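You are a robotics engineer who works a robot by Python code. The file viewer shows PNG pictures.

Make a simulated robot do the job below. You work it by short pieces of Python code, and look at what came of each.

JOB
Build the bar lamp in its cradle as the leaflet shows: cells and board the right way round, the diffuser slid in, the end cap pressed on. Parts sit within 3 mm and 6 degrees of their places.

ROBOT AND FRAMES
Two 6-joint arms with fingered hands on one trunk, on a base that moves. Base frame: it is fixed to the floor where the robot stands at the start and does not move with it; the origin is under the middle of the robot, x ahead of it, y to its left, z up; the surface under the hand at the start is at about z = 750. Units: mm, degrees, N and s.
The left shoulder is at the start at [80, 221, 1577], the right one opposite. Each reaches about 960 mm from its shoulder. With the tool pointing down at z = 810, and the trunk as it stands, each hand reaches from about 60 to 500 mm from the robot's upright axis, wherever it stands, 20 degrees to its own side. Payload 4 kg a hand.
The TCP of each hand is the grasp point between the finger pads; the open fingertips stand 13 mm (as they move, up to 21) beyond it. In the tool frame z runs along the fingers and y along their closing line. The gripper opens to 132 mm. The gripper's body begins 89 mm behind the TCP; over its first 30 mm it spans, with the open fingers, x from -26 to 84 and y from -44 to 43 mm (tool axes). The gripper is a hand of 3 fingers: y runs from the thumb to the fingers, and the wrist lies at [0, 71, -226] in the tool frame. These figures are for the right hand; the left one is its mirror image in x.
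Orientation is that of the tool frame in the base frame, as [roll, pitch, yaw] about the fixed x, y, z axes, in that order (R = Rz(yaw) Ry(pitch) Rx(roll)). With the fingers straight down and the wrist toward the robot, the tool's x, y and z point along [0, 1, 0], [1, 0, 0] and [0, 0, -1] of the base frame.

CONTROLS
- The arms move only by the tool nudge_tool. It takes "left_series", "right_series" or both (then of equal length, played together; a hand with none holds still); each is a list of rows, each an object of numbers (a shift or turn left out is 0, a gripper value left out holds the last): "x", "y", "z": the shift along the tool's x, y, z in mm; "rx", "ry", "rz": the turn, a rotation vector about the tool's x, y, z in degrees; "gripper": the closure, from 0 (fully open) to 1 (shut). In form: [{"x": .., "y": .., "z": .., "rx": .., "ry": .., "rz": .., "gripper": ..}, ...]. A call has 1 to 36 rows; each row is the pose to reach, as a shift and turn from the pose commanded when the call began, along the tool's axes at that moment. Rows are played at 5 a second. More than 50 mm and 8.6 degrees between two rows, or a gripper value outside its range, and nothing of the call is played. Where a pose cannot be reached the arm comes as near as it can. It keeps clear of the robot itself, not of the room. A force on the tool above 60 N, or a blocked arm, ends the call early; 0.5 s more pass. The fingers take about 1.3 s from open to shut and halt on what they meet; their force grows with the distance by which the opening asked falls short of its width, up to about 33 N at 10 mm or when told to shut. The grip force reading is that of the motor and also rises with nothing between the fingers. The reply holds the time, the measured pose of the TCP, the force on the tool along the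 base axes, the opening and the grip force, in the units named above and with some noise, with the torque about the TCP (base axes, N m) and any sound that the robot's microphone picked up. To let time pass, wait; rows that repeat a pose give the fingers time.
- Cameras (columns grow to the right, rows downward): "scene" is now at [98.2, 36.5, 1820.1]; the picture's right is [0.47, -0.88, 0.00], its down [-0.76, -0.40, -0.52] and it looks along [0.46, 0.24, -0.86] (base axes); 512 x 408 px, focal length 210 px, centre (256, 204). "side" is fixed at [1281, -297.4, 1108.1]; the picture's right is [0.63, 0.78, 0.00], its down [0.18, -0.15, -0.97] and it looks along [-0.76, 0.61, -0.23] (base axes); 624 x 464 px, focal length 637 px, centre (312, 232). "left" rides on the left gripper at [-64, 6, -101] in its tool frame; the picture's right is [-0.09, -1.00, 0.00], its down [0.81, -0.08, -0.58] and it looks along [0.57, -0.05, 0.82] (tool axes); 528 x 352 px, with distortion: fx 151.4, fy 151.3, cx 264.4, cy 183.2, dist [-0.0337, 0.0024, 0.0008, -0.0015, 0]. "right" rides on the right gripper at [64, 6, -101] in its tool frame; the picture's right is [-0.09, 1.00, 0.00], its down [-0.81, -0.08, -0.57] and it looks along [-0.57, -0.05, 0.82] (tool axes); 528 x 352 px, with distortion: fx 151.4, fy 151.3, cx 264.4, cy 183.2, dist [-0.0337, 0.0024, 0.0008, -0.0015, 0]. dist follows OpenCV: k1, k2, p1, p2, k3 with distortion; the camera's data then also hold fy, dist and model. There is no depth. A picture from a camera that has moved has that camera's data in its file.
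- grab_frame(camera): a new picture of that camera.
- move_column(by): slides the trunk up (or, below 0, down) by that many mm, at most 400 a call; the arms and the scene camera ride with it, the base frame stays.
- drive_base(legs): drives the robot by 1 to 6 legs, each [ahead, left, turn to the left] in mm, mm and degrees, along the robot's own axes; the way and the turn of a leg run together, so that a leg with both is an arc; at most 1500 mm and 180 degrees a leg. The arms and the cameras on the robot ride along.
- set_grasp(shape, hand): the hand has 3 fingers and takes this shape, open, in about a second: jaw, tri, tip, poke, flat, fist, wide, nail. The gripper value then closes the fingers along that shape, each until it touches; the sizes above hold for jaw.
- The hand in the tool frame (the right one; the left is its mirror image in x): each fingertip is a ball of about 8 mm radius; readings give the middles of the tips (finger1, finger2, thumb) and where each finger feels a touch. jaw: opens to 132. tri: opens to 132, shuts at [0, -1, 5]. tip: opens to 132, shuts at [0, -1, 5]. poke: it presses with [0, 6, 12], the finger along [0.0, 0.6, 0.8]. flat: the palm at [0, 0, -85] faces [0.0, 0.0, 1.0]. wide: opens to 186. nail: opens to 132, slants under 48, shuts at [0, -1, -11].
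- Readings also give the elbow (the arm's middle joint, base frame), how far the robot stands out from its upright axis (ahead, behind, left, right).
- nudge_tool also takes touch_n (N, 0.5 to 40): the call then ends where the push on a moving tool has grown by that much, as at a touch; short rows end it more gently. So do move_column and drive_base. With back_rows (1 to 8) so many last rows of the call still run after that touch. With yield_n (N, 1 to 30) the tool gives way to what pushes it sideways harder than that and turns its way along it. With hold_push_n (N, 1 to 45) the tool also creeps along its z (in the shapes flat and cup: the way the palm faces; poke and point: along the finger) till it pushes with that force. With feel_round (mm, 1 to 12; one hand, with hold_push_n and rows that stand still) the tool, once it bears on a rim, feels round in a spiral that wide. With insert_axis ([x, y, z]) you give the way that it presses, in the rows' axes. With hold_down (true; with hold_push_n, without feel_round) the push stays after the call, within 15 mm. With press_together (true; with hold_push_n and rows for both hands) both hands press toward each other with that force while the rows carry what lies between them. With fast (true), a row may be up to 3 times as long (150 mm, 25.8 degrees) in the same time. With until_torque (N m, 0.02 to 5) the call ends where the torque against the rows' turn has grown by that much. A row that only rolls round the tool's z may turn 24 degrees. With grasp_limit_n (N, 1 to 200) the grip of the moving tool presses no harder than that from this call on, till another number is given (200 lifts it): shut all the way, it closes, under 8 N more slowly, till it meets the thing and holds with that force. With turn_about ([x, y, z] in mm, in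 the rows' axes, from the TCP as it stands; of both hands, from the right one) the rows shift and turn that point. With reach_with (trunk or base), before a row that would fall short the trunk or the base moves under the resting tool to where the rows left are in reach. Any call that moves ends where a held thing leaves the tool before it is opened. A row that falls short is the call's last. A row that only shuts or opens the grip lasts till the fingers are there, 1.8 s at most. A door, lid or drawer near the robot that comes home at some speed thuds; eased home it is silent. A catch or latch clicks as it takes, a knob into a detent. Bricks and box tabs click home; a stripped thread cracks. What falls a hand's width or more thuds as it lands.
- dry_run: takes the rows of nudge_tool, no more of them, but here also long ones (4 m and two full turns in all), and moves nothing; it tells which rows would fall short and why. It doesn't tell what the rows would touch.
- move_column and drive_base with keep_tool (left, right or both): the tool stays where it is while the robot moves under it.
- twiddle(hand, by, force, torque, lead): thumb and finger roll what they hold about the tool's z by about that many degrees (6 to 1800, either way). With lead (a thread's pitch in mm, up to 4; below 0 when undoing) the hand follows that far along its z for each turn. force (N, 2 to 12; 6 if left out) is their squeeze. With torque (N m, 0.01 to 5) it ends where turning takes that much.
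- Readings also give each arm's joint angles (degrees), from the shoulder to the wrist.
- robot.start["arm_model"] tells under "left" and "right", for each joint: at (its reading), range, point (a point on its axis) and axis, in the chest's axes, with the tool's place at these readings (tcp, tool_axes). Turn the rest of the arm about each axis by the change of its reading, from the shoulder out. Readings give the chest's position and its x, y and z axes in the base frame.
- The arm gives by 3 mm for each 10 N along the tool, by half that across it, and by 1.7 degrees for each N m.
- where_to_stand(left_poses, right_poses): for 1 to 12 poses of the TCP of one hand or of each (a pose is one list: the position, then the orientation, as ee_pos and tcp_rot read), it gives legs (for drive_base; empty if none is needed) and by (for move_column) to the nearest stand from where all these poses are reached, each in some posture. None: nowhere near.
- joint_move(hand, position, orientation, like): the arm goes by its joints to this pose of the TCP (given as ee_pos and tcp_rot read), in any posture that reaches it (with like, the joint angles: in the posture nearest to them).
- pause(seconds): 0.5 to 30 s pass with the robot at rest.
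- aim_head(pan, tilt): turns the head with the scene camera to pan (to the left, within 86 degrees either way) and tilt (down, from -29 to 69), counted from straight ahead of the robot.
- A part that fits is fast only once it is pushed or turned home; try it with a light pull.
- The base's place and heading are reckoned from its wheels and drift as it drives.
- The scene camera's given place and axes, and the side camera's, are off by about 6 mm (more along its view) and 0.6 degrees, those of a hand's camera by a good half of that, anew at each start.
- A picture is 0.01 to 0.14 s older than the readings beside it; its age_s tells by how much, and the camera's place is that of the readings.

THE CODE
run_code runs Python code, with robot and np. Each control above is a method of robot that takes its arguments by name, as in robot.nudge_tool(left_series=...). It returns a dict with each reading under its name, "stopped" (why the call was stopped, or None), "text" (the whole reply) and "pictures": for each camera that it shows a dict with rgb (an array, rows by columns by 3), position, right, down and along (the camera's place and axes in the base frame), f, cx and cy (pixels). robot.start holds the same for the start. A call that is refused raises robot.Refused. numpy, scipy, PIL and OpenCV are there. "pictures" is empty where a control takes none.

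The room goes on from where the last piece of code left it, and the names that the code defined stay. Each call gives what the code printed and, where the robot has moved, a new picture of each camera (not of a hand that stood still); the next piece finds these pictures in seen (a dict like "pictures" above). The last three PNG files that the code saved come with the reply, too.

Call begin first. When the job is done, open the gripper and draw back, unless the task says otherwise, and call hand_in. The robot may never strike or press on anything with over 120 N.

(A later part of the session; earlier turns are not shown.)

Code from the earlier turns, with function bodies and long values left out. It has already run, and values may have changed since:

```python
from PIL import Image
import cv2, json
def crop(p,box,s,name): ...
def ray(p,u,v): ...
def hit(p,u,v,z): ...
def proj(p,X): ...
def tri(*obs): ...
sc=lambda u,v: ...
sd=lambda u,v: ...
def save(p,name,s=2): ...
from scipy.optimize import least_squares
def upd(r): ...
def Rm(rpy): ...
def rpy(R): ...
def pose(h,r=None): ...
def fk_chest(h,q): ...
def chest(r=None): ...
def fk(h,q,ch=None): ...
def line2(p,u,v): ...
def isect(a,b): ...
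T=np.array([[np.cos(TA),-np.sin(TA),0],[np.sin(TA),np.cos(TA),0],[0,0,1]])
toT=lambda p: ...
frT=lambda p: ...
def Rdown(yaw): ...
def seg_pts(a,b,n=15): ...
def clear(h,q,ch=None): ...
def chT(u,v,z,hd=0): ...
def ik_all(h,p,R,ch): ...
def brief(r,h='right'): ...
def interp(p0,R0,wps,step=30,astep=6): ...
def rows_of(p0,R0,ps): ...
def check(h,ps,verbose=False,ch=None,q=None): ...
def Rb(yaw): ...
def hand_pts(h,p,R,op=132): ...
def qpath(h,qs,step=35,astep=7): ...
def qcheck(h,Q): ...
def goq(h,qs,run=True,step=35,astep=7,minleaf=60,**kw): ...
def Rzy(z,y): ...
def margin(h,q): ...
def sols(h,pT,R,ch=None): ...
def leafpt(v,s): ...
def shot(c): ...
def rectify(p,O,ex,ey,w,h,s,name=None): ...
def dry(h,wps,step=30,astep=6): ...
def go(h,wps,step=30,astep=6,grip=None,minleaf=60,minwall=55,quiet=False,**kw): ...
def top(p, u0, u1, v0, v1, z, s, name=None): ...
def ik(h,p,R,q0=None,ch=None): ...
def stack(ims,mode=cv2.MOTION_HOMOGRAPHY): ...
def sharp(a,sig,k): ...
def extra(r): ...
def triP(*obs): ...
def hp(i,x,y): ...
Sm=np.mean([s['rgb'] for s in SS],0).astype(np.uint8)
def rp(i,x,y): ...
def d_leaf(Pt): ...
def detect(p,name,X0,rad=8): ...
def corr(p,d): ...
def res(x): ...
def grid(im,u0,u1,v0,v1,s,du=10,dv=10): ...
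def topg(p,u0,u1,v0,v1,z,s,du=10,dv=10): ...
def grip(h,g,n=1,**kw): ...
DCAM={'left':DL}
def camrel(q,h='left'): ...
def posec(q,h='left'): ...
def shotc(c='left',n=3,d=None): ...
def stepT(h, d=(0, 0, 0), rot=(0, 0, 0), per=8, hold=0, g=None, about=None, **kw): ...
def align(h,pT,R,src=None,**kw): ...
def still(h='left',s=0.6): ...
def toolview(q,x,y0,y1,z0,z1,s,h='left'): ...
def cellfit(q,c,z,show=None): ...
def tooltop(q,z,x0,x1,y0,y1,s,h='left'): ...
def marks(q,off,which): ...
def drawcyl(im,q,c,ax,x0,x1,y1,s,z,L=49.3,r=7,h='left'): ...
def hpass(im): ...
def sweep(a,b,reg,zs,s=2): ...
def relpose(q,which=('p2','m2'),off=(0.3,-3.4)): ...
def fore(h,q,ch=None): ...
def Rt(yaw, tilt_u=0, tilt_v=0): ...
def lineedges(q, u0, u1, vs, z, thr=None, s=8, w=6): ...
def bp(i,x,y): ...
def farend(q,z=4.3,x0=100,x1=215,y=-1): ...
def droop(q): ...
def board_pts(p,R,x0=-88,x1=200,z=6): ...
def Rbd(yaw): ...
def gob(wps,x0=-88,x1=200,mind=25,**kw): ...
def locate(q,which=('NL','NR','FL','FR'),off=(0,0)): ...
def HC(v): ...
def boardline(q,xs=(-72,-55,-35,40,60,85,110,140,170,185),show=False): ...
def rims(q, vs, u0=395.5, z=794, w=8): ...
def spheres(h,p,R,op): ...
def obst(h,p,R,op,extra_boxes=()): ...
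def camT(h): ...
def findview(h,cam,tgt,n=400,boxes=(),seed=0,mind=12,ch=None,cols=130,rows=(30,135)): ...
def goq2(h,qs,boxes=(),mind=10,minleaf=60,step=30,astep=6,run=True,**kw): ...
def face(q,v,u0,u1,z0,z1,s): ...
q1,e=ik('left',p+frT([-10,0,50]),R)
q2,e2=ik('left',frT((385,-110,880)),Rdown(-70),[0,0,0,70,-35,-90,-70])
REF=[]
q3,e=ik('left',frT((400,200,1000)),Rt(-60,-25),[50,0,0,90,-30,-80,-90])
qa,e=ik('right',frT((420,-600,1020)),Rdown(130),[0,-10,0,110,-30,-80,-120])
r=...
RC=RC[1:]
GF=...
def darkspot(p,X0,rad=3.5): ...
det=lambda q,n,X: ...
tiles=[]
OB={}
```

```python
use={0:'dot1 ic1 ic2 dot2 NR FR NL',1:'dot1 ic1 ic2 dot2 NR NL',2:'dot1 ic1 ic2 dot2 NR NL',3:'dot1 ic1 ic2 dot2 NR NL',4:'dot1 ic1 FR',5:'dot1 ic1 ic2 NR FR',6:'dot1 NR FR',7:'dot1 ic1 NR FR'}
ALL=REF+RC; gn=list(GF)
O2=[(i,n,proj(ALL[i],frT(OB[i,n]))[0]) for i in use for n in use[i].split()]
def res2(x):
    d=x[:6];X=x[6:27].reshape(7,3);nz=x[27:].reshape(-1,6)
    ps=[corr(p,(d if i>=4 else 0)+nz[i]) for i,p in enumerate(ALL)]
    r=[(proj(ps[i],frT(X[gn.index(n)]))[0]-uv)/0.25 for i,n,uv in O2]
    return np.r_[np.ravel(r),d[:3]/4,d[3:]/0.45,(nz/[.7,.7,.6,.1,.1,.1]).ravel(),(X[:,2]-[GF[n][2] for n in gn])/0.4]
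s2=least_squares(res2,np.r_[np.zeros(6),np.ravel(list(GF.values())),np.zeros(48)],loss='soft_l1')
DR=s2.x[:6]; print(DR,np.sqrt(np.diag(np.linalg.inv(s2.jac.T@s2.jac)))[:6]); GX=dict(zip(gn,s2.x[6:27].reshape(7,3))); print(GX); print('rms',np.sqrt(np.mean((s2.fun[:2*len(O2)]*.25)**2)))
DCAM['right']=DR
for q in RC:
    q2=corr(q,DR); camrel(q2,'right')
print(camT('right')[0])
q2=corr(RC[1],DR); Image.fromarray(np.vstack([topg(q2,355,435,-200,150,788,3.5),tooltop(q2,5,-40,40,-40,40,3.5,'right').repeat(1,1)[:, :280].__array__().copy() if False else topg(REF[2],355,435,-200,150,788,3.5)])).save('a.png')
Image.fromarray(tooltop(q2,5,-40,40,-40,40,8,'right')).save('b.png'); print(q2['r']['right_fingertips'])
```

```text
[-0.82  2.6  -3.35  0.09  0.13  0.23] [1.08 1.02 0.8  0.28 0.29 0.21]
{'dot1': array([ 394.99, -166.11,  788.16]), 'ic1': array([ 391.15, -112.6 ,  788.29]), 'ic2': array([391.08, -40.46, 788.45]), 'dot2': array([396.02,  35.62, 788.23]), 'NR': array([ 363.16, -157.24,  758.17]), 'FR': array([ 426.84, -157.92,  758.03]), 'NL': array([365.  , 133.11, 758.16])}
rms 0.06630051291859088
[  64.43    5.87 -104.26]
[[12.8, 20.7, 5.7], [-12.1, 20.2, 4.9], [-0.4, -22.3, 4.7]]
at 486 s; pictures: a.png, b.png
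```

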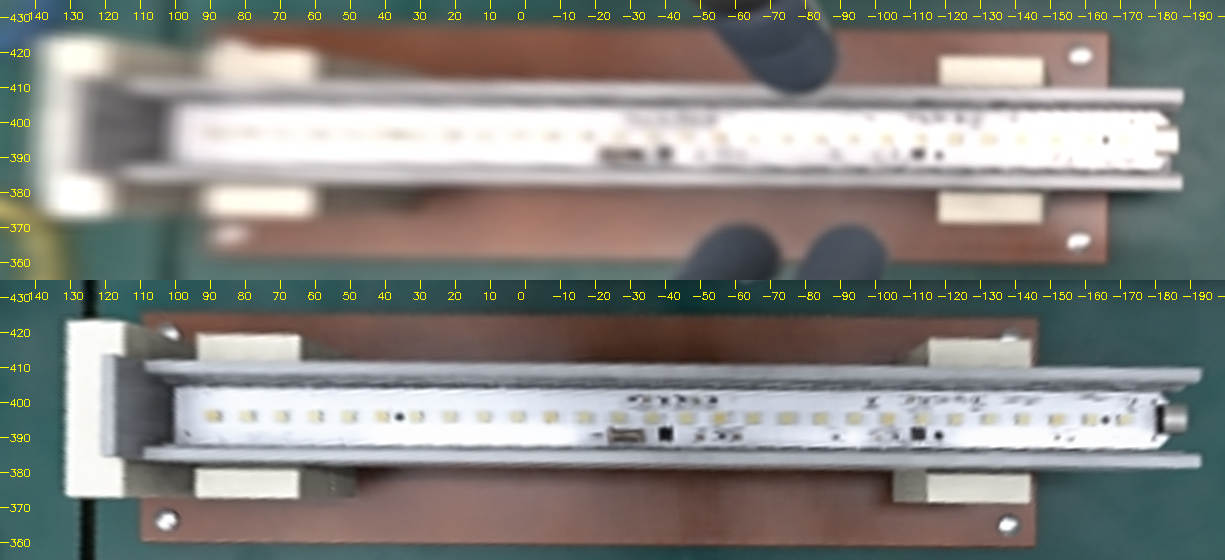

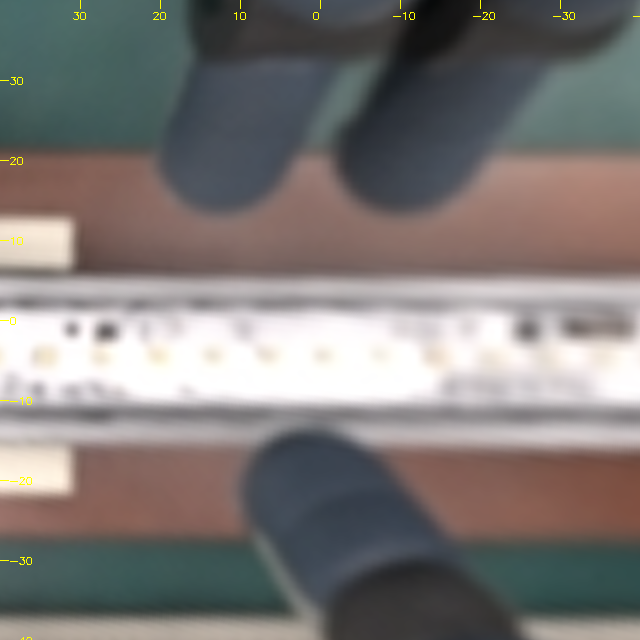

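```python
r=upd(robot.move_column(by=198)); brief(r,'right'); brief(r,'left'); print(r['chest position'])
r=go('right',[(frT((440,-250,1085)),Rdown(175)),(frT((580,-350,1085)),Rdown(180))])
r=upd(robot.drive_base(legs=[[-20,240,0]])); print(toT([*r['robot x, y, heading'][:2],0]),r['robot x, y, heading'],r['stopped']); extra(r)
b=toT([*r['robot x, y, heading'][:2],0]); assert -225<b[1]<-185
r=upd(robot.drive_base(legs=[[212-b[0]-5,0,0]],touch_n=8)); print(toT([*r['robot x, y, heading'][:2],0]),r['robot x, y, heading'],r['stopped']); extra(r); brief(r,'right'); brief(r,'left')
c0,A0=chest()
for cz in (1480,1460,1440,1420,1400):
    ch=(np.r_[c0[:2],cz],A0); q,e=ik('right',frT((833,-85,769)),Rt(181,2.3),None,ch); print(cz,q.round(),round(e,1),fore('right',q,ch))
```

```text
right T [ 386.5  -129.54 1036.9 ] rpyT [-180.    -0.2 -110. ] F [-0.14 -0.14 -0.1 ] op 25.3 gf 0.0 q [-67.0, 39.6, 0.0, 49.5, -40.0, -87.5, -91.9] stop None
left T [ 402.27  202.3  1084.  ] rpyT [166.9 -21.   32. ] F [ 0.49 -0.49  0.9 ] op 26.9 gf 0.0 q [54.7, 12.0, 0.0, 100.0, -17.4, -82.8, -109.8] stop None
[314.1, -311.5, 1573.8]
{'err': 0.0, 'leaf': 244, 'wall': 356, 'dq': 9, 'q': [-36.0, 26.0, 0.0, 80.0, -23.0, -73.0, -144.0], 'hleaf': 57, 'hu': 626}
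right T [ 577.71 -349.31 1087.  ] rpyT [179.9   0.1 -90.4] F [ 0.21 -0.07  0.5 ] op 25.3 gf 0.1 q [-36.6, 24.9, 0.0, 82.6, -23.4, -74.7, -143.7] stop None
[ -18.1  -207.32    0.  ] [133.8, -159.4, 44.8] None
[ 211.85 -209.73    0.  ] [298.1, 1.5, 44.6] None
right T [ 788.07 -115.05 1087.5 ] rpyT [180.    0.1 -90.5] F [-0.42 -0.14  0.1 ] op 25.3 gf 0.0 q [-36.6, 24.8, 0.0, 82.7, -23.5, -74.7, -143.6] stop None
left T [ 614.83  438.19 1087.  ] rpyT [166.9 -21.   31.9] F [ 0.28 -0.28  0.2 ] op 26.9 gf 0.0 q [54.9, 12.1, 0.0, 100.2, -17.2, -83.0, -110.0] stop None
1480 [ -35.   44.    0.   12.  -45.  -28. -111.] 40.7 (96, 105)
1460 [ -36.   46.    0.   12.  -42.  -30. -113.] 29.2 (95, 122)
1440 [ -36.   47.    0.   12.  -40.  -32. -116.] 18.2 (94, 134)
1420 [ -36.   49.    0.   12.  -38.  -33. -118.] 7.7 (92, 152)
1400 [ -36.   45.    0.   22.  -33.  -40. -125.] 0.0 (76, 175)
at 500 s; pictures: scene, right, left, side
```

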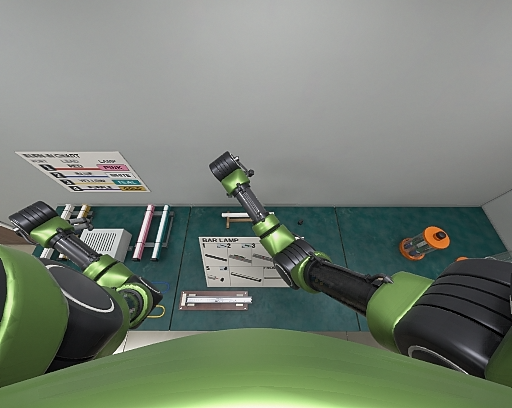

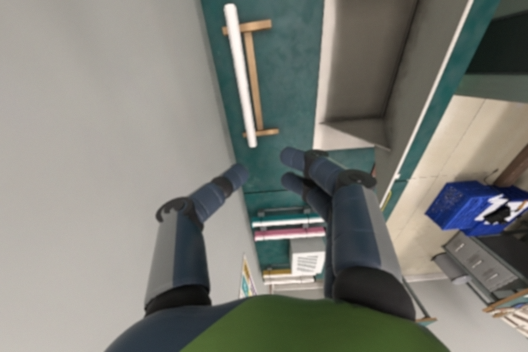

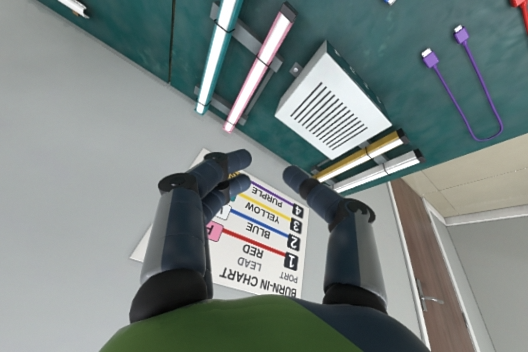

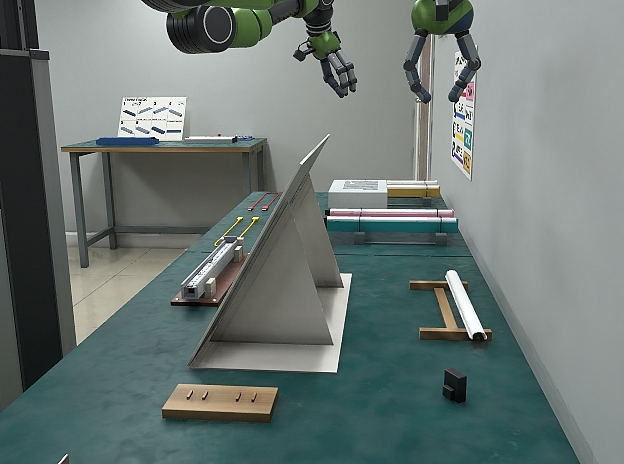

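```python
r=grip('right',0.77)
Rd=Rt(181,2.3)
r=go('right',[(frT((828,-98,1000)),Rd),(frT((830,-95,965)),Rd)])
r=upd(robot.move_column(by=-140,touch_n=4)); brief(r,'right'); print(r['chest position'],fore('right',r['right_joint angles']))
D1=shotc('right'); print(toT(posec(D1,'right')[0]))
Image.fromarray(topg(D1,780,880,-200,10,765.3,6)).save('a.png')
```

```text
{'err': 0.0, 'leaf': 222, 'wall': 99, 'dq': 9, 'q': [-35.0, 37.0, 0.0, 41.0, -27.0, -49.0, -134.0], 'hleaf': 167, 'hu': 881}
right T [829.29 -93.9  963.9 ] rpyT [177.9  -0.1 -89.1] F [0.35 0.21 0.  ] op 29.1 gf 0.0 q [-35.3, 36.1, 0.0, 43.7, -26.6, -50.1, -134.3] stop None
right T [828.3  -94.33 823.8 ] rpyT [177.9  -0.1 -89. ] F [0.92 0.49 0.8 ] op 29.1 gf 0.1 q [-35.3, 36.2, 0.0, 43.4, -26.7, -49.8, -134.1] stop None
[295.6, 4.1, 1432.8] (88, 163)
[830.54 -93.77 823.9 ]
at 512 s; pictures: scene, right, left, side, a.png
```

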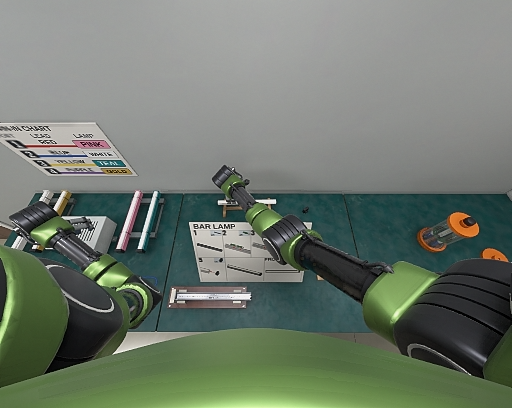

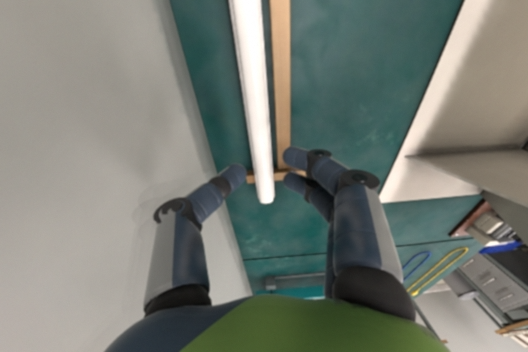

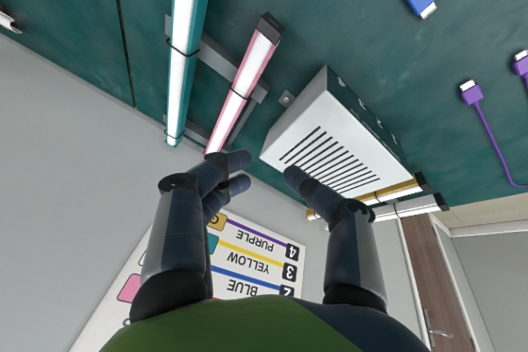

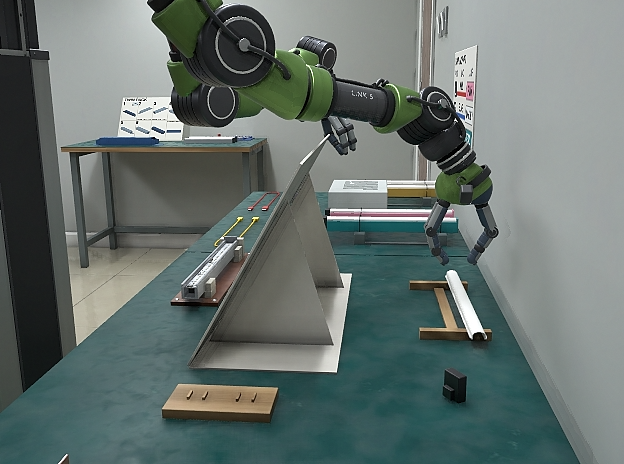

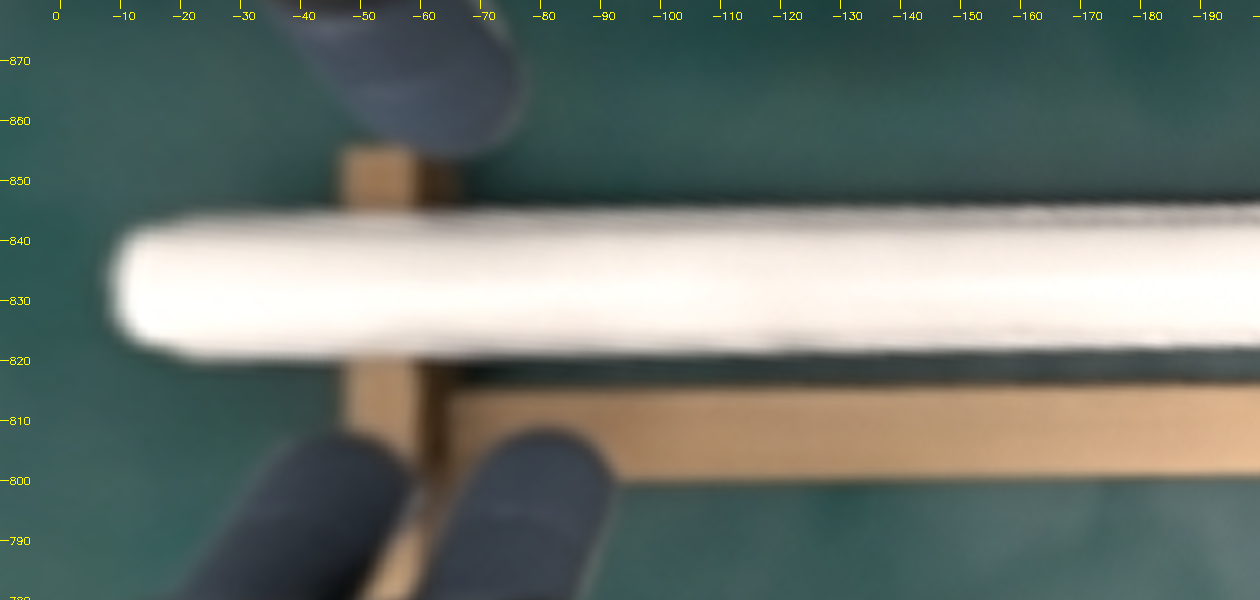

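```python
r=grip('right',0.745); r=still('right'); print(r['right_fingertips'])
Rd=Rt(180.6,2.3)
r=align('right',(832.6,-101,824),Rd,src=posec(D1,'right'),per=4)
r=upd(robot.move_column(by=-35,touch_n=3)); brief(r,'right'); print(r['chest position'],fore('right',r['right_joint angles']))
D2=shotc('right'); p,R=posec(D2,'right'); print(toT(p),rpy(T.T@R))
E=lineedges(D2,817,852,[-30,-38,-125,-140,-160,-180],765.3); print(E); c=np.polyfit(E[:,0],E[:,1:].mean(1),1); print('angle',-np.degrees(c[0]),'u at tcp',np.polyval(c,toT(p)[1]))
Image.fromarray(topg(D2,780,880,-200,10,765.3,6)).save('a.png')
```

```text
right T [828.3  -94.33 823.8 ] rpyT [177.9  -0.1 -89. ] F [0.28 0.   0.1 ] op 32.6 gf 0.0 q [-35.3, 36.2, 0.0, 43.4, -26.7, -49.8, -134.1] stop None
[[12.0, 25.4, 5.5], [-11.8, 25.2, 6.0], [0.7, -26.3, 3.9]]
right T [ 829.86 -102.81  788.9 ] rpyT [177.3  -0.1 -89.5] F [-0.42 -0.28  0.5 ] op 32.6 gf 0.0 q [-34.5, 36.1, 0.0, 43.5, -26.0, -50.1, -134.8] stop None
[295.7, 4.0, 1399.5] (57, 181)
[ 830.97 -101.94  788.92] [177.26  -0.06 -89.53]
[[ -30.    843.25  818.93]
 [ -38.    843.39  818.9 ]
 [-125.    843.95  820.01]
 [-140.    844.    820.15]
 [-160.    844.08  820.4 ]
 [-180.    844.18  820.58]]
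angle 0.5054159956709519 u at tcp 831.7274055054601
at 517 s; pictures: scene, right, left, side, a.png
```

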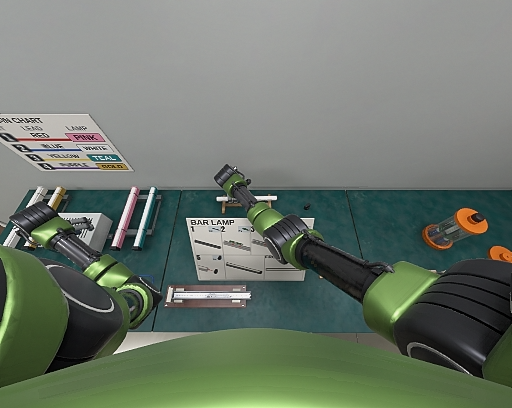

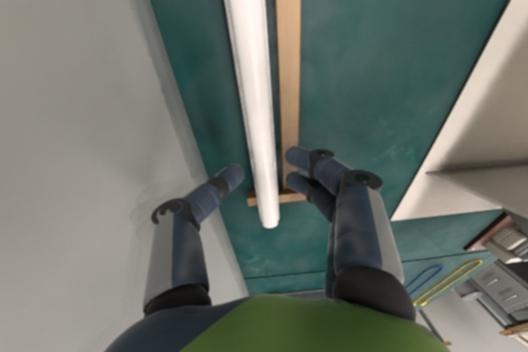

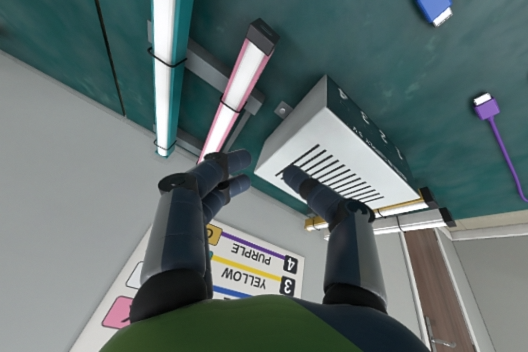

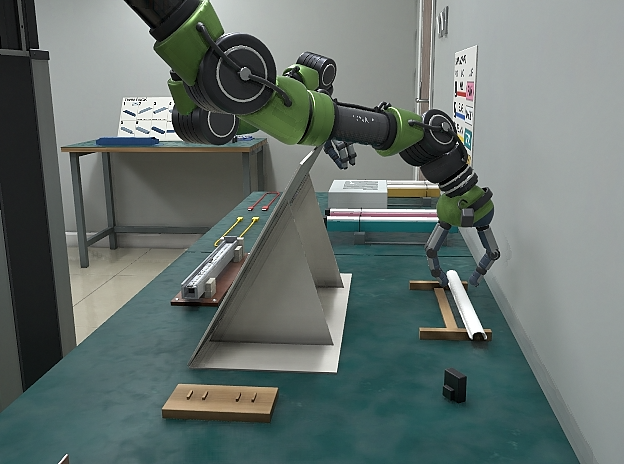

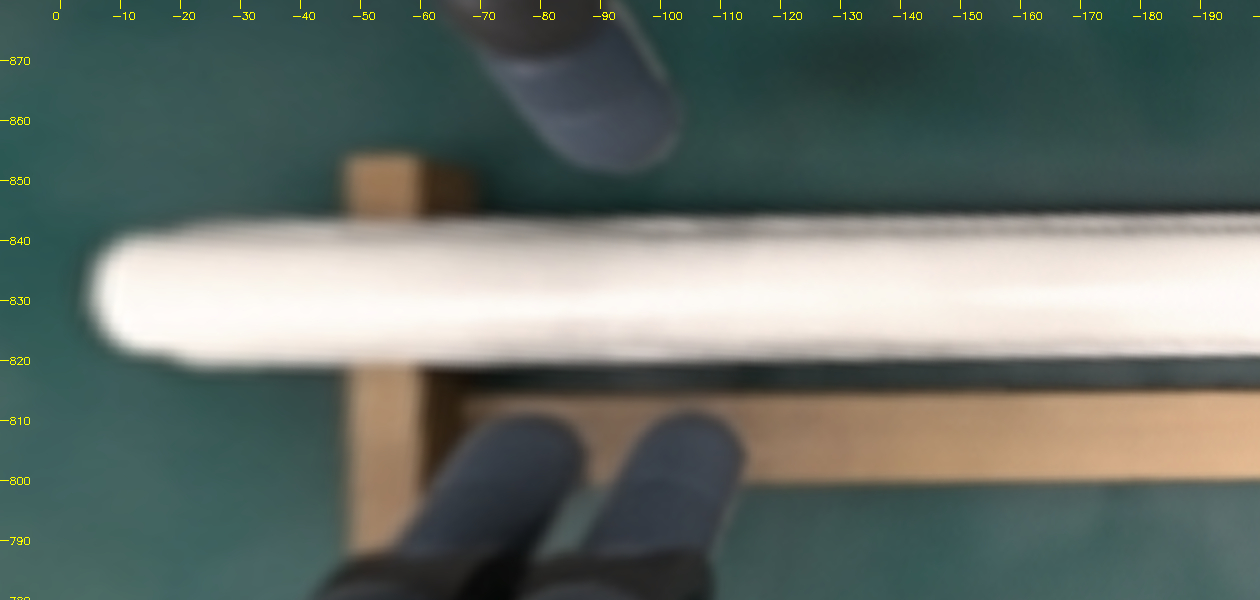

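```python
r=stepT('right',(0.2,0,-12),per=2,touch_n=2.5); brief(r,'right'); print(fore('right',r['right_joint angles']))
r=stepT('right',(0,0,-8),per=0.5,touch_n=2); brief(r,'right'); print(r['chest position'],fore('right',r['right_joint angles']),r['right_fingertips'])
crop(shot('side'),(260,80,510,340),4,'b.png')
z=toT(pose('right')[0])[2]; assert 770<z<773.5
r=stepT('right',(0,0,0.8),hold=1)
r=upd(robot.nudge_tool(right_series=[{'gripper':1.0}]*4,grasp_limit_n=4)); r=still('right'); extra(r); print(r['right_fingertips'])
D3=shotc('right'); Image.fromarray(topg(D3,780,880,-200,10,765.3,6)).save('a.png')
```

```text
right T [ 831.56 -101.12  777.  ] rpyT [177.3  -0.1 -89.5] F [0.57 0.57 0.3 ] op 32.6 gf 0.2 q [-34.4, 37.4, 0.0, 39.1, -27.2, -47.3, -132.9] stop None
(56, 181)
  > the right forearm leant on something, up to 5 N
right T [ 831.13 -101.96  767.5 ] rpyT [177.4   0.  -89.6] F [ 0.07 -0.35  0.3 ] op 32.7 gf 0.2 q [-34.5, 38.7, 0.0, 35.4, -28.4, -45.1, -131.3] stop None
[295.7, 3.9, 1399.4] (57, 181) [[12.0, 25.4, 5.5], [-11.8, 25.2, 6.0], [0.7, -26.3, 3.9]]
Traceback (most recent call last):
  File "code93", line 5, in <module>
    z=toT(pose('right')[0])[2]; assert 770<z<773.5
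                                       ^^^^^^^^^^^
AssertionError
at 522 s; pictures: scene, right, side, b.png
```

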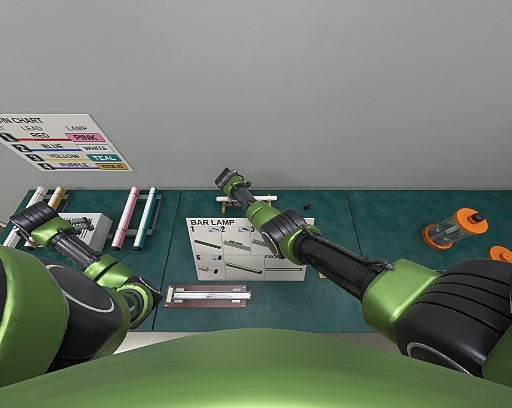

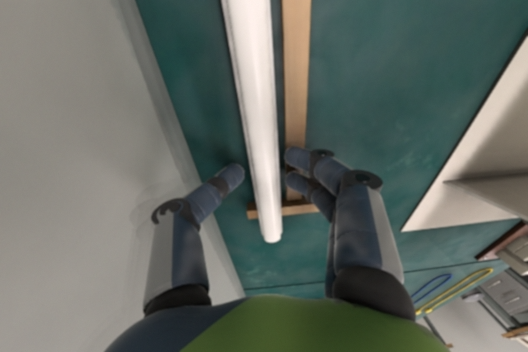

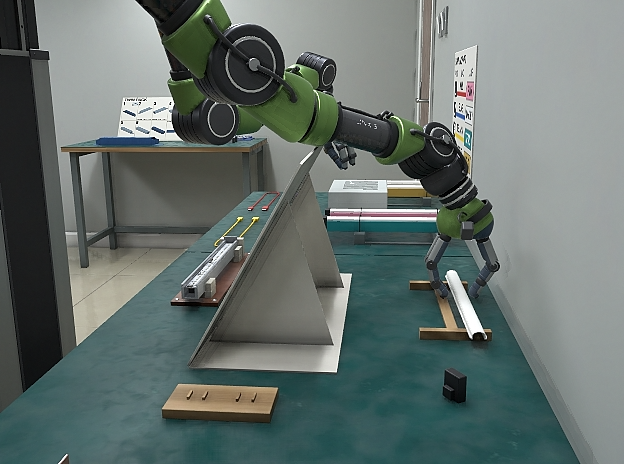

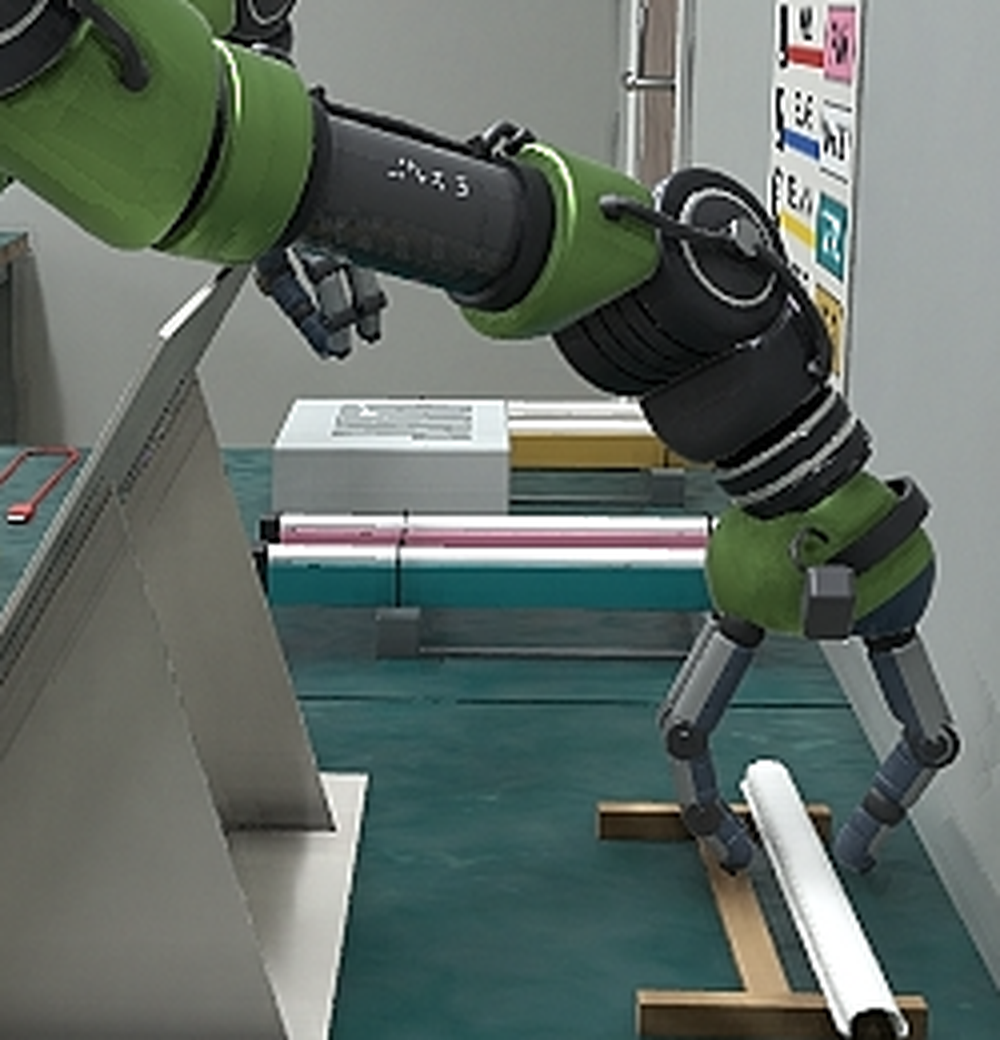

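```python
r=upd(robot.move_column(by=22)); brief(r,'right'); extra(r); print(r['chest position'],fore('right',r['right_joint angles']))
r=still('right'); extra(r)
sp=shotc('side'); crop(sp,(260,80,510,340),4,'b.png')
d=np.abs(sp['rgb'].astype(int)-Sm.astype(int)).max(2); Image.fromarray(np.clip(d[150:400,170:370]*4,0,255).astype(np.uint8)).resize((600,750)).save('a.png')
c0,A0=chest()
for cz in (1410,1420,1430,1440):
  for v in (-101,-120,-140):
    ch=(np.r_[c0[:2],cz],A0); q,e=ik('right',frT((833,v,769)),Rt(181,2.6),None,ch); print(cz,v,q.round(),round(e,1),fore('right',q,ch))
```

```text
right T [ 832.48 -100.48  791.4 ] rpyT [177.4  -0.1 -89.4] F [-0.14  0.71 -0.4 ] op 32.7 gf 0.0 q [-34.4, 38.1, 0.0, 37.2, -27.8, -46.1, -132.1] stop None
[295.2, 4.1, 1416.8] (72, 169)
right T [ 832.12 -100.69  791.4 ] rpyT [177.4  -0.1 -89.5] F [-0.49 -0.21 -0.6 ] op 32.7 gf 0.0 q [-34.5, 38.0, 0.0, 37.2, -27.8, -46.1, -132.1] stop None
  > left_mean force: [0.31, 0.09, 0.16]
  > right_mean force: [-0.01, 0.3, -0.03]
1410 -101 [ -34.   44.    0.   23.  -32.  -39. -127.] 0.0 (77, 169)
1410 -120 [ -33.   39.    0.   33.  -28.  -42. -132.] 0.0 (62, 181)
1410 -140 [ -31.   35.    0.   39.  -26.  -44. -137.] 0.0 (52, 181)
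1420 -101 [ -34.   48.    0.   12.  -37.  -33. -121.] 2.2 (94, 152)
1420 -120 [ -33.   41.    0.   27.  -30.  -39. -130.] 0.0 (74, 175)
1420 -140 [ -31.   37.    0.   35.  -27.  -41. -135.] 0.0 (61, 175)
1430 -101 [ -34.   48.    0.   12.  -38.  -32. -119.] 7.4 (95, 146)
1430 -120 [ -33.   47.    0.   12.  -37.  -32. -122.] 0.0 (96, 152)
1430 -140 [ -31.   39.    0.   30.  -29.  -38. -132.] 0.0 (71, 169)
1440 -101 [ -34.   47.    0.   12.  -39.  -31. -118.] 12.8 (95, 140)
1440 -120 [ -33.   47.    0.   12.  -38.  -31. -120.] 5.4 (97, 146)
1440 -140 [ -31.   42.    0.   21.  -33.  -34. -128.] 0.0 (85, 163)
at 525 s; pictures: scene, right, left, side, b.png, a.png
```

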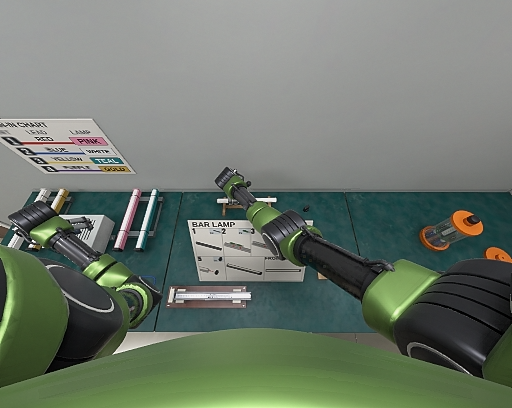

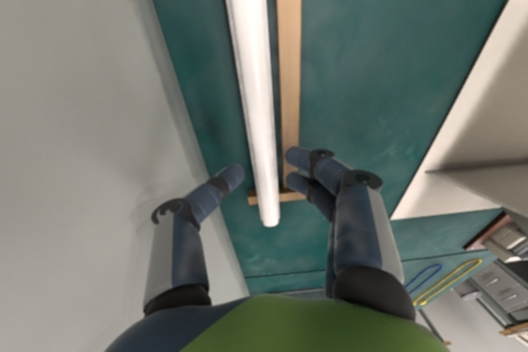

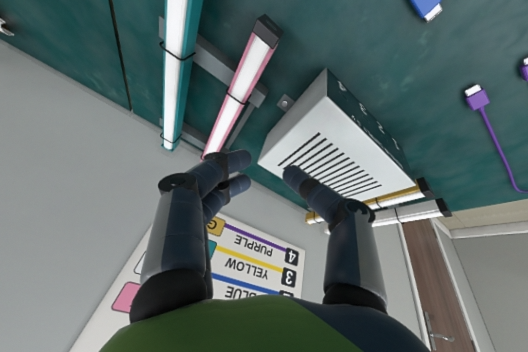

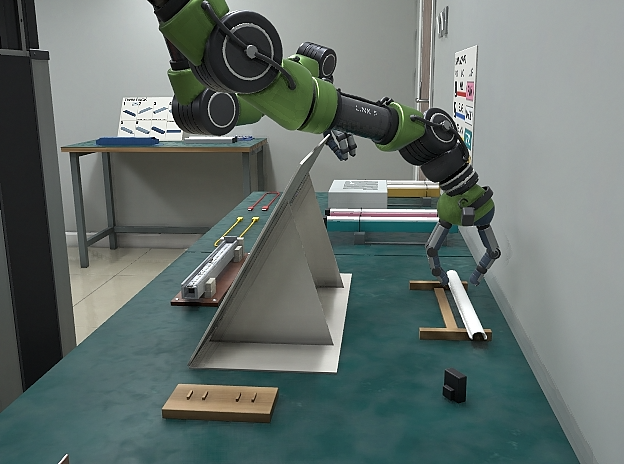

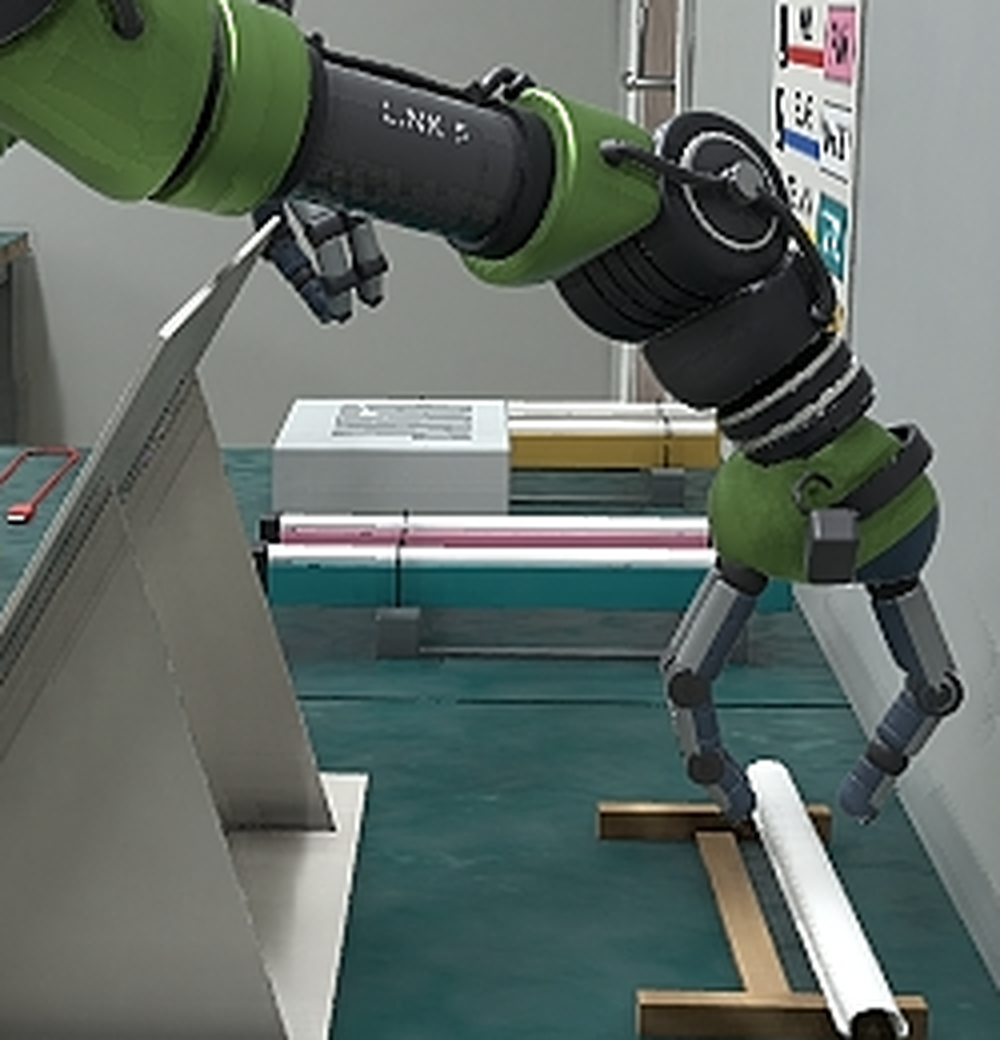

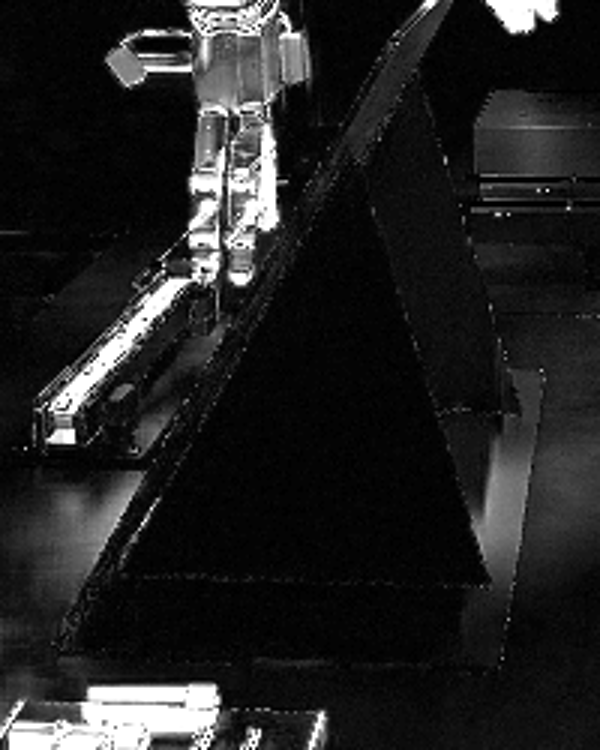

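```python
import inspect
r=robot.pause(seconds=0.5); upd(r)
print(r['text'][:2500])
q=shotc('right')
from PIL import Image
Image.fromarray(q['rgb']).resize((1056,704),Image.LANCZOS).save('r.png')
```

```text
time_s: 525.3
left_ee_pos: [125.7, 743.4, 932.6]
left_tcp_rot: [166.9, -21.0, 76.9]
left_ft_force: [-1.0, -0.2, 0.4]
left_mean force: [-0.28, -0.07, 0.15]
left_ft_torque: [-0.03, -0.01, 0.03]
left_opening: 26.9
left_grip_force: 0.1
left_shape: jaw
left_fingertips: [[-11.6, 20.6, 5.0], [11.9, 20.6, 5.5], [-0.3, -21.7, 3.3]]
left_joint angles: [54.9, 12.2, 0.0, 100.4, -17.2, -83.3, -110.1]
left_elbow: [177.3, 327.3, 1057.3]
right_ee_pos: [659.6, 517.2, 791.5]
right_tcp_rot: [177.4, -0.1, -44.5]
right_ft_force: [0.0, 0.1, -0.6]
right_mean force: [0.28, 0.05, -0.26]
right_ft_torque: [0.02, -0.02, 0.0]
right_opening: 32.7
right_grip_force: 0.0
right_shape: jaw
right_fingertips: [[12.0, 25.4, 5.5], [-11.8, 25.2, 6.0], [0.7, -26.3, 3.9]]
right_joint angles: [-34.5, 38.0, 0.0, 37.2, -27.8, -46.2, -132.1]
right_elbow: [555.8, 153.2, 1145.8]
trunk travel left (down, up): [-671.0, 169.0]
robot x, y, heading: [298.1, 1.5, 44.6]
stands out: [691.0, 290.0, 710.0, 318.0]
chest position: [295.1, 3.7, 1416.9]
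chest axes: [[0.7115, 0.7027, -0.0024], [-0.7027, 0.7115, -0.0018], [0.0004, 0.0029, 1.0]]
head pan, tilt: [0.1, 60.0]
at 526 s; pictures: scene, side, r.png
```

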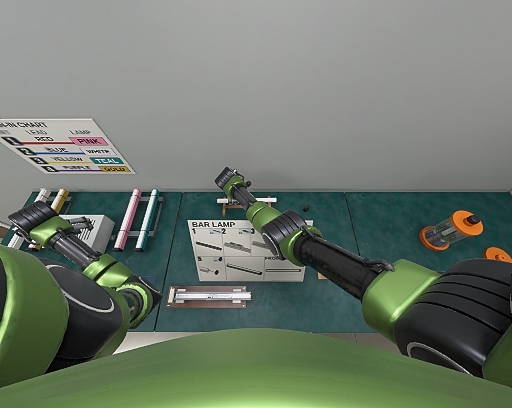

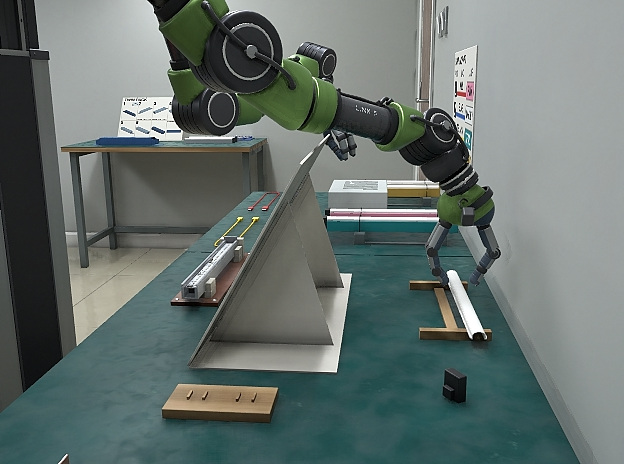

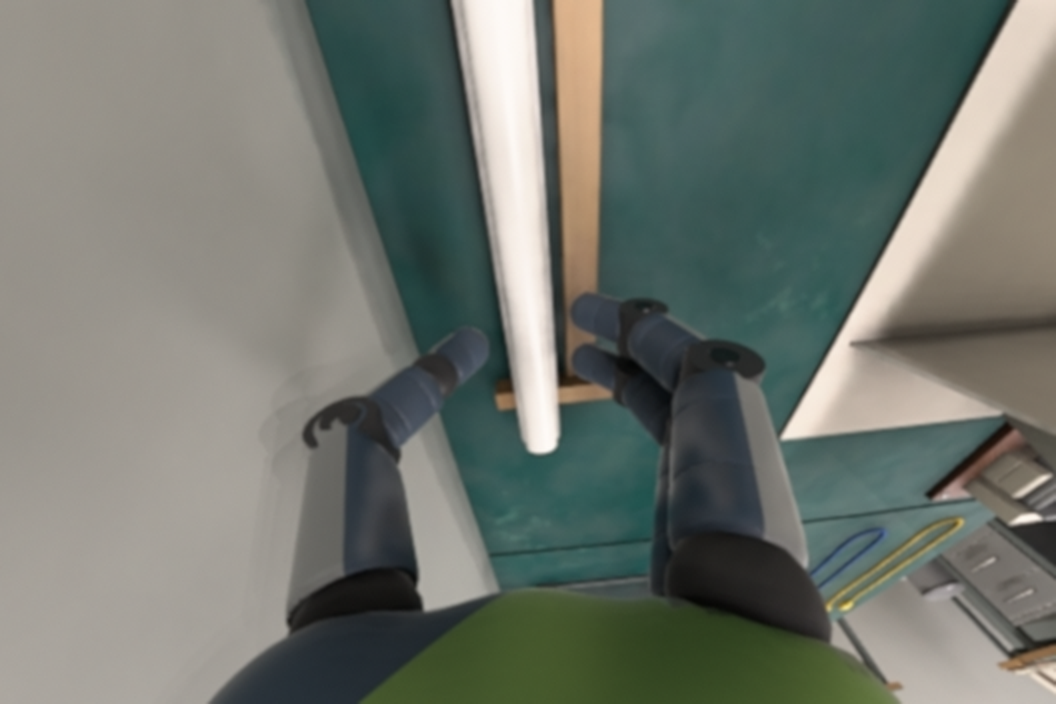

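```python
r=stepT('right',(0,0,-14),per=3,hold=2,touch_n=3)
brief(r,'right'); print(r['stopped']); 
q=r['right_joint angles']; print('fore',fore('right',q), q, r['chest position'])
print([k for k in r.keys()])
print(r.get('right_touch'), r.get('right_mean force'))
q=shotc('right')
Image.fromarray(q['rgb']).resize((1056,704),Image.LANCZOS).save('r.png')
```

```text
> left_mean force: [0.31, -0.27, 0.13]
  > right_mean force: [-0.01, -0.38, -0.2]
right T [ 832.9  -101.19  776.2 ] rpyT [177.4  -0.1 -89.5] F [0.21 0.21 0.  ] op 32.7 gf 0.0 q [-34.4, 41.0, 0.0, 28.9, -30.5, -41.5, -128.4] stop None
None
fore (76, 169) [-34.4, 41.0, 0.0, 28.9, -30.5, -41.5, -128.4] [295.6, 4.7, 1418.7]
['stopped', 'text', 'time_s', 'left_ee_pos', 'left_tcp_rot', 'left_ft_force', 'left_mean force', 'left_ft_torque', 'left_opening', 'left_grip_force', 'left_shape', 'left_fingertips', 'left_joint angles', 'left_elbow', 'right_ee_pos', 'right_tcp_rot', 'right_ft_force', 'right_mean force', 'right_ft_torque', 'right_opening', 'right_grip_force', 'right_shape', 'right_fingertips', 'right_joint angles', 'right_elbow', "right joints allow a turn about the tool's z of", 'trunk travel left (down, up)', 'robot x, y, heading', 'stands out', 'chest position', 'chest axes', 'head pan, tilt', 'pictures']
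None [-0.01, -0.38, -0.2]
at 528 s; pictures: scene, right, side, r.png
```

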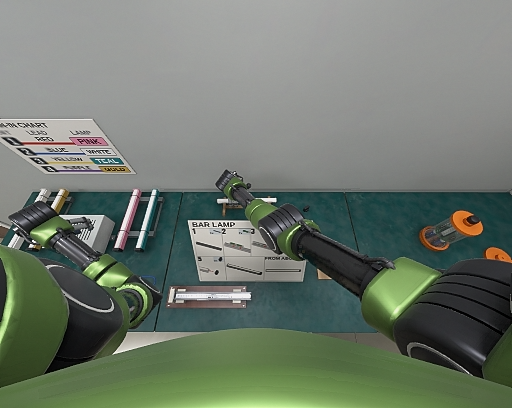

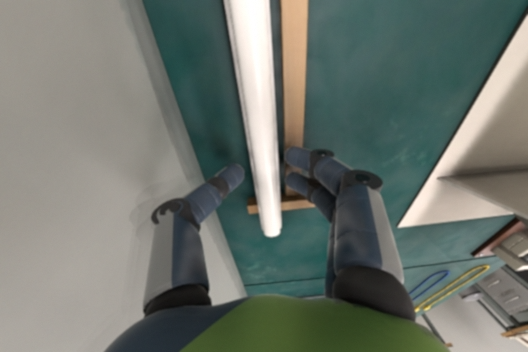

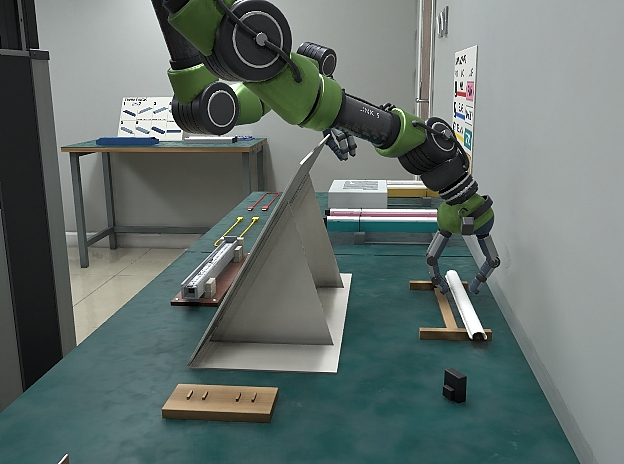

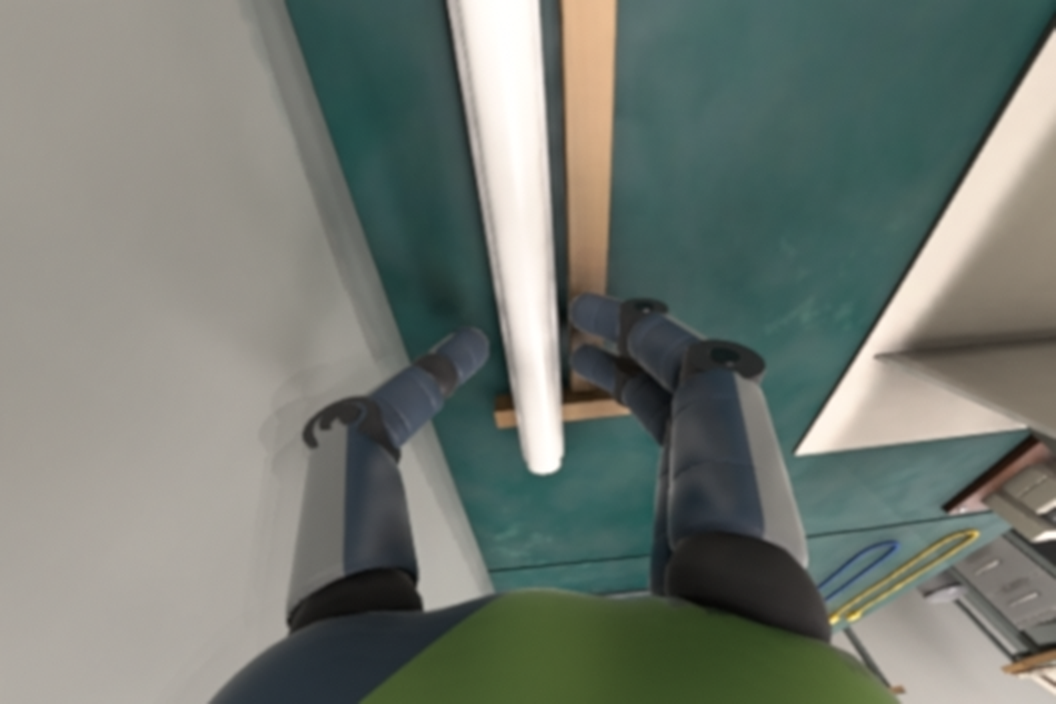

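```python
r=stepT('right',(-0.7,0,-9),per=1.5,hold=2,touch_n=2)
brief(r,'right'); print(r['stopped']); 
q=r['right_joint angles']; print('fore',fore('right',q), q, r['chest position'])
print(r.get('right_touch'), r.get('right_mean force'))
print(r['text'])
```

```text
> stopped in row 8 (right hand): the force on the tool changed by as much as was asked; the commanded pose now lies on the row's line, as far along as the tool got
right T [ 832.34 -100.76  769.5 ] rpyT [177.4  -0.1 -89.5] F [-1.06 -0.35 -0.1 ] op 33.0 gf 0.0 q [-34.5, 43.0, 0.0, 23.6, -32.6, -38.8, -125.7] stop stopped in row 8 (right hand): the force on the tool changed by as much as was asked; the commanded pose now lies on the row's line, as far along as the tool got
stopped in row 8 (right hand): the force on the tool changed by as much as was asked; the commanded pose now lies on the row's line, as far along as the tool got
fore (78, 163) [-34.5, 43.0, 0.0, 23.6, -32.6, -38.8, -125.7] [295.7, 4.8, 1418.7]
None None
time_s: 530.2
left_ee_pos: [125.8, 743.5, 932.5]
left_tcp_rot: [166.9, -21.0, 76.9]
left_ft_force: [-0.6, -1.3, -0.4]
left_ft_torque: [0.01, 0.02, 0.0]
left_opening: 26.9
left_grip_force: 0.0
left_shape: jaw
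left_fingertips: [[-11.6, 20.6, 5.0], [11.9, 20.6, 5.5], [-0.3, -21.7, 3.3]]
left_joint angles: [54.9, 12.2, 0.0, 100.3, -17.2, -83.1, -110.0]
left_elbow: [175.8, 328.1, 1057.6]
right_ee_pos: [659.8, 517.3, 769.5]
right_tcp_rot: [177.4, -0.1, -44.5]
right_ft_force: [-0.5, -1.0, -0.1]
right_ft_torque: [0.01, 0.02, 0.04]
right_opening: 33.0
right_grip_force: 0.0
right_shape: jaw
right_fingertips: [[11.8, 25.7, 4.8], [-11.4, 25.2, 4.7], [0.7, -26.3, 3.9]]
right_joint angles: [-34.5, 43.0, 0.0, 23.6, -32.6, -38.8, -125.7]
right_elbow: [560.9, 179.5, 1168.0]
right joints allow a turn about the tool's z of: [0.0, -20.0]
trunk travel left (down, up): [-671.0, 169.0]
robot x, y, heading: [298.1, 1.5, 44.6]
stands out: [691.0, 290.0, 710.0, 318.0]
chest position: [295.7, 4.8, 1418.7]
chest axes: [[0.7115, 0.7027, -0.0025], [-0.7027, 0.7115, -0.0018], [0.0005, 0.0031, 1.0]]
head pan, tilt: [0.1, 60.0]
stopped in row 8 (right hand): the force on the tool changed by as much as was asked; the commanded pose now lies on the row's line, as far along as the tool got
at 530 s; pictures: scene, right, side
```

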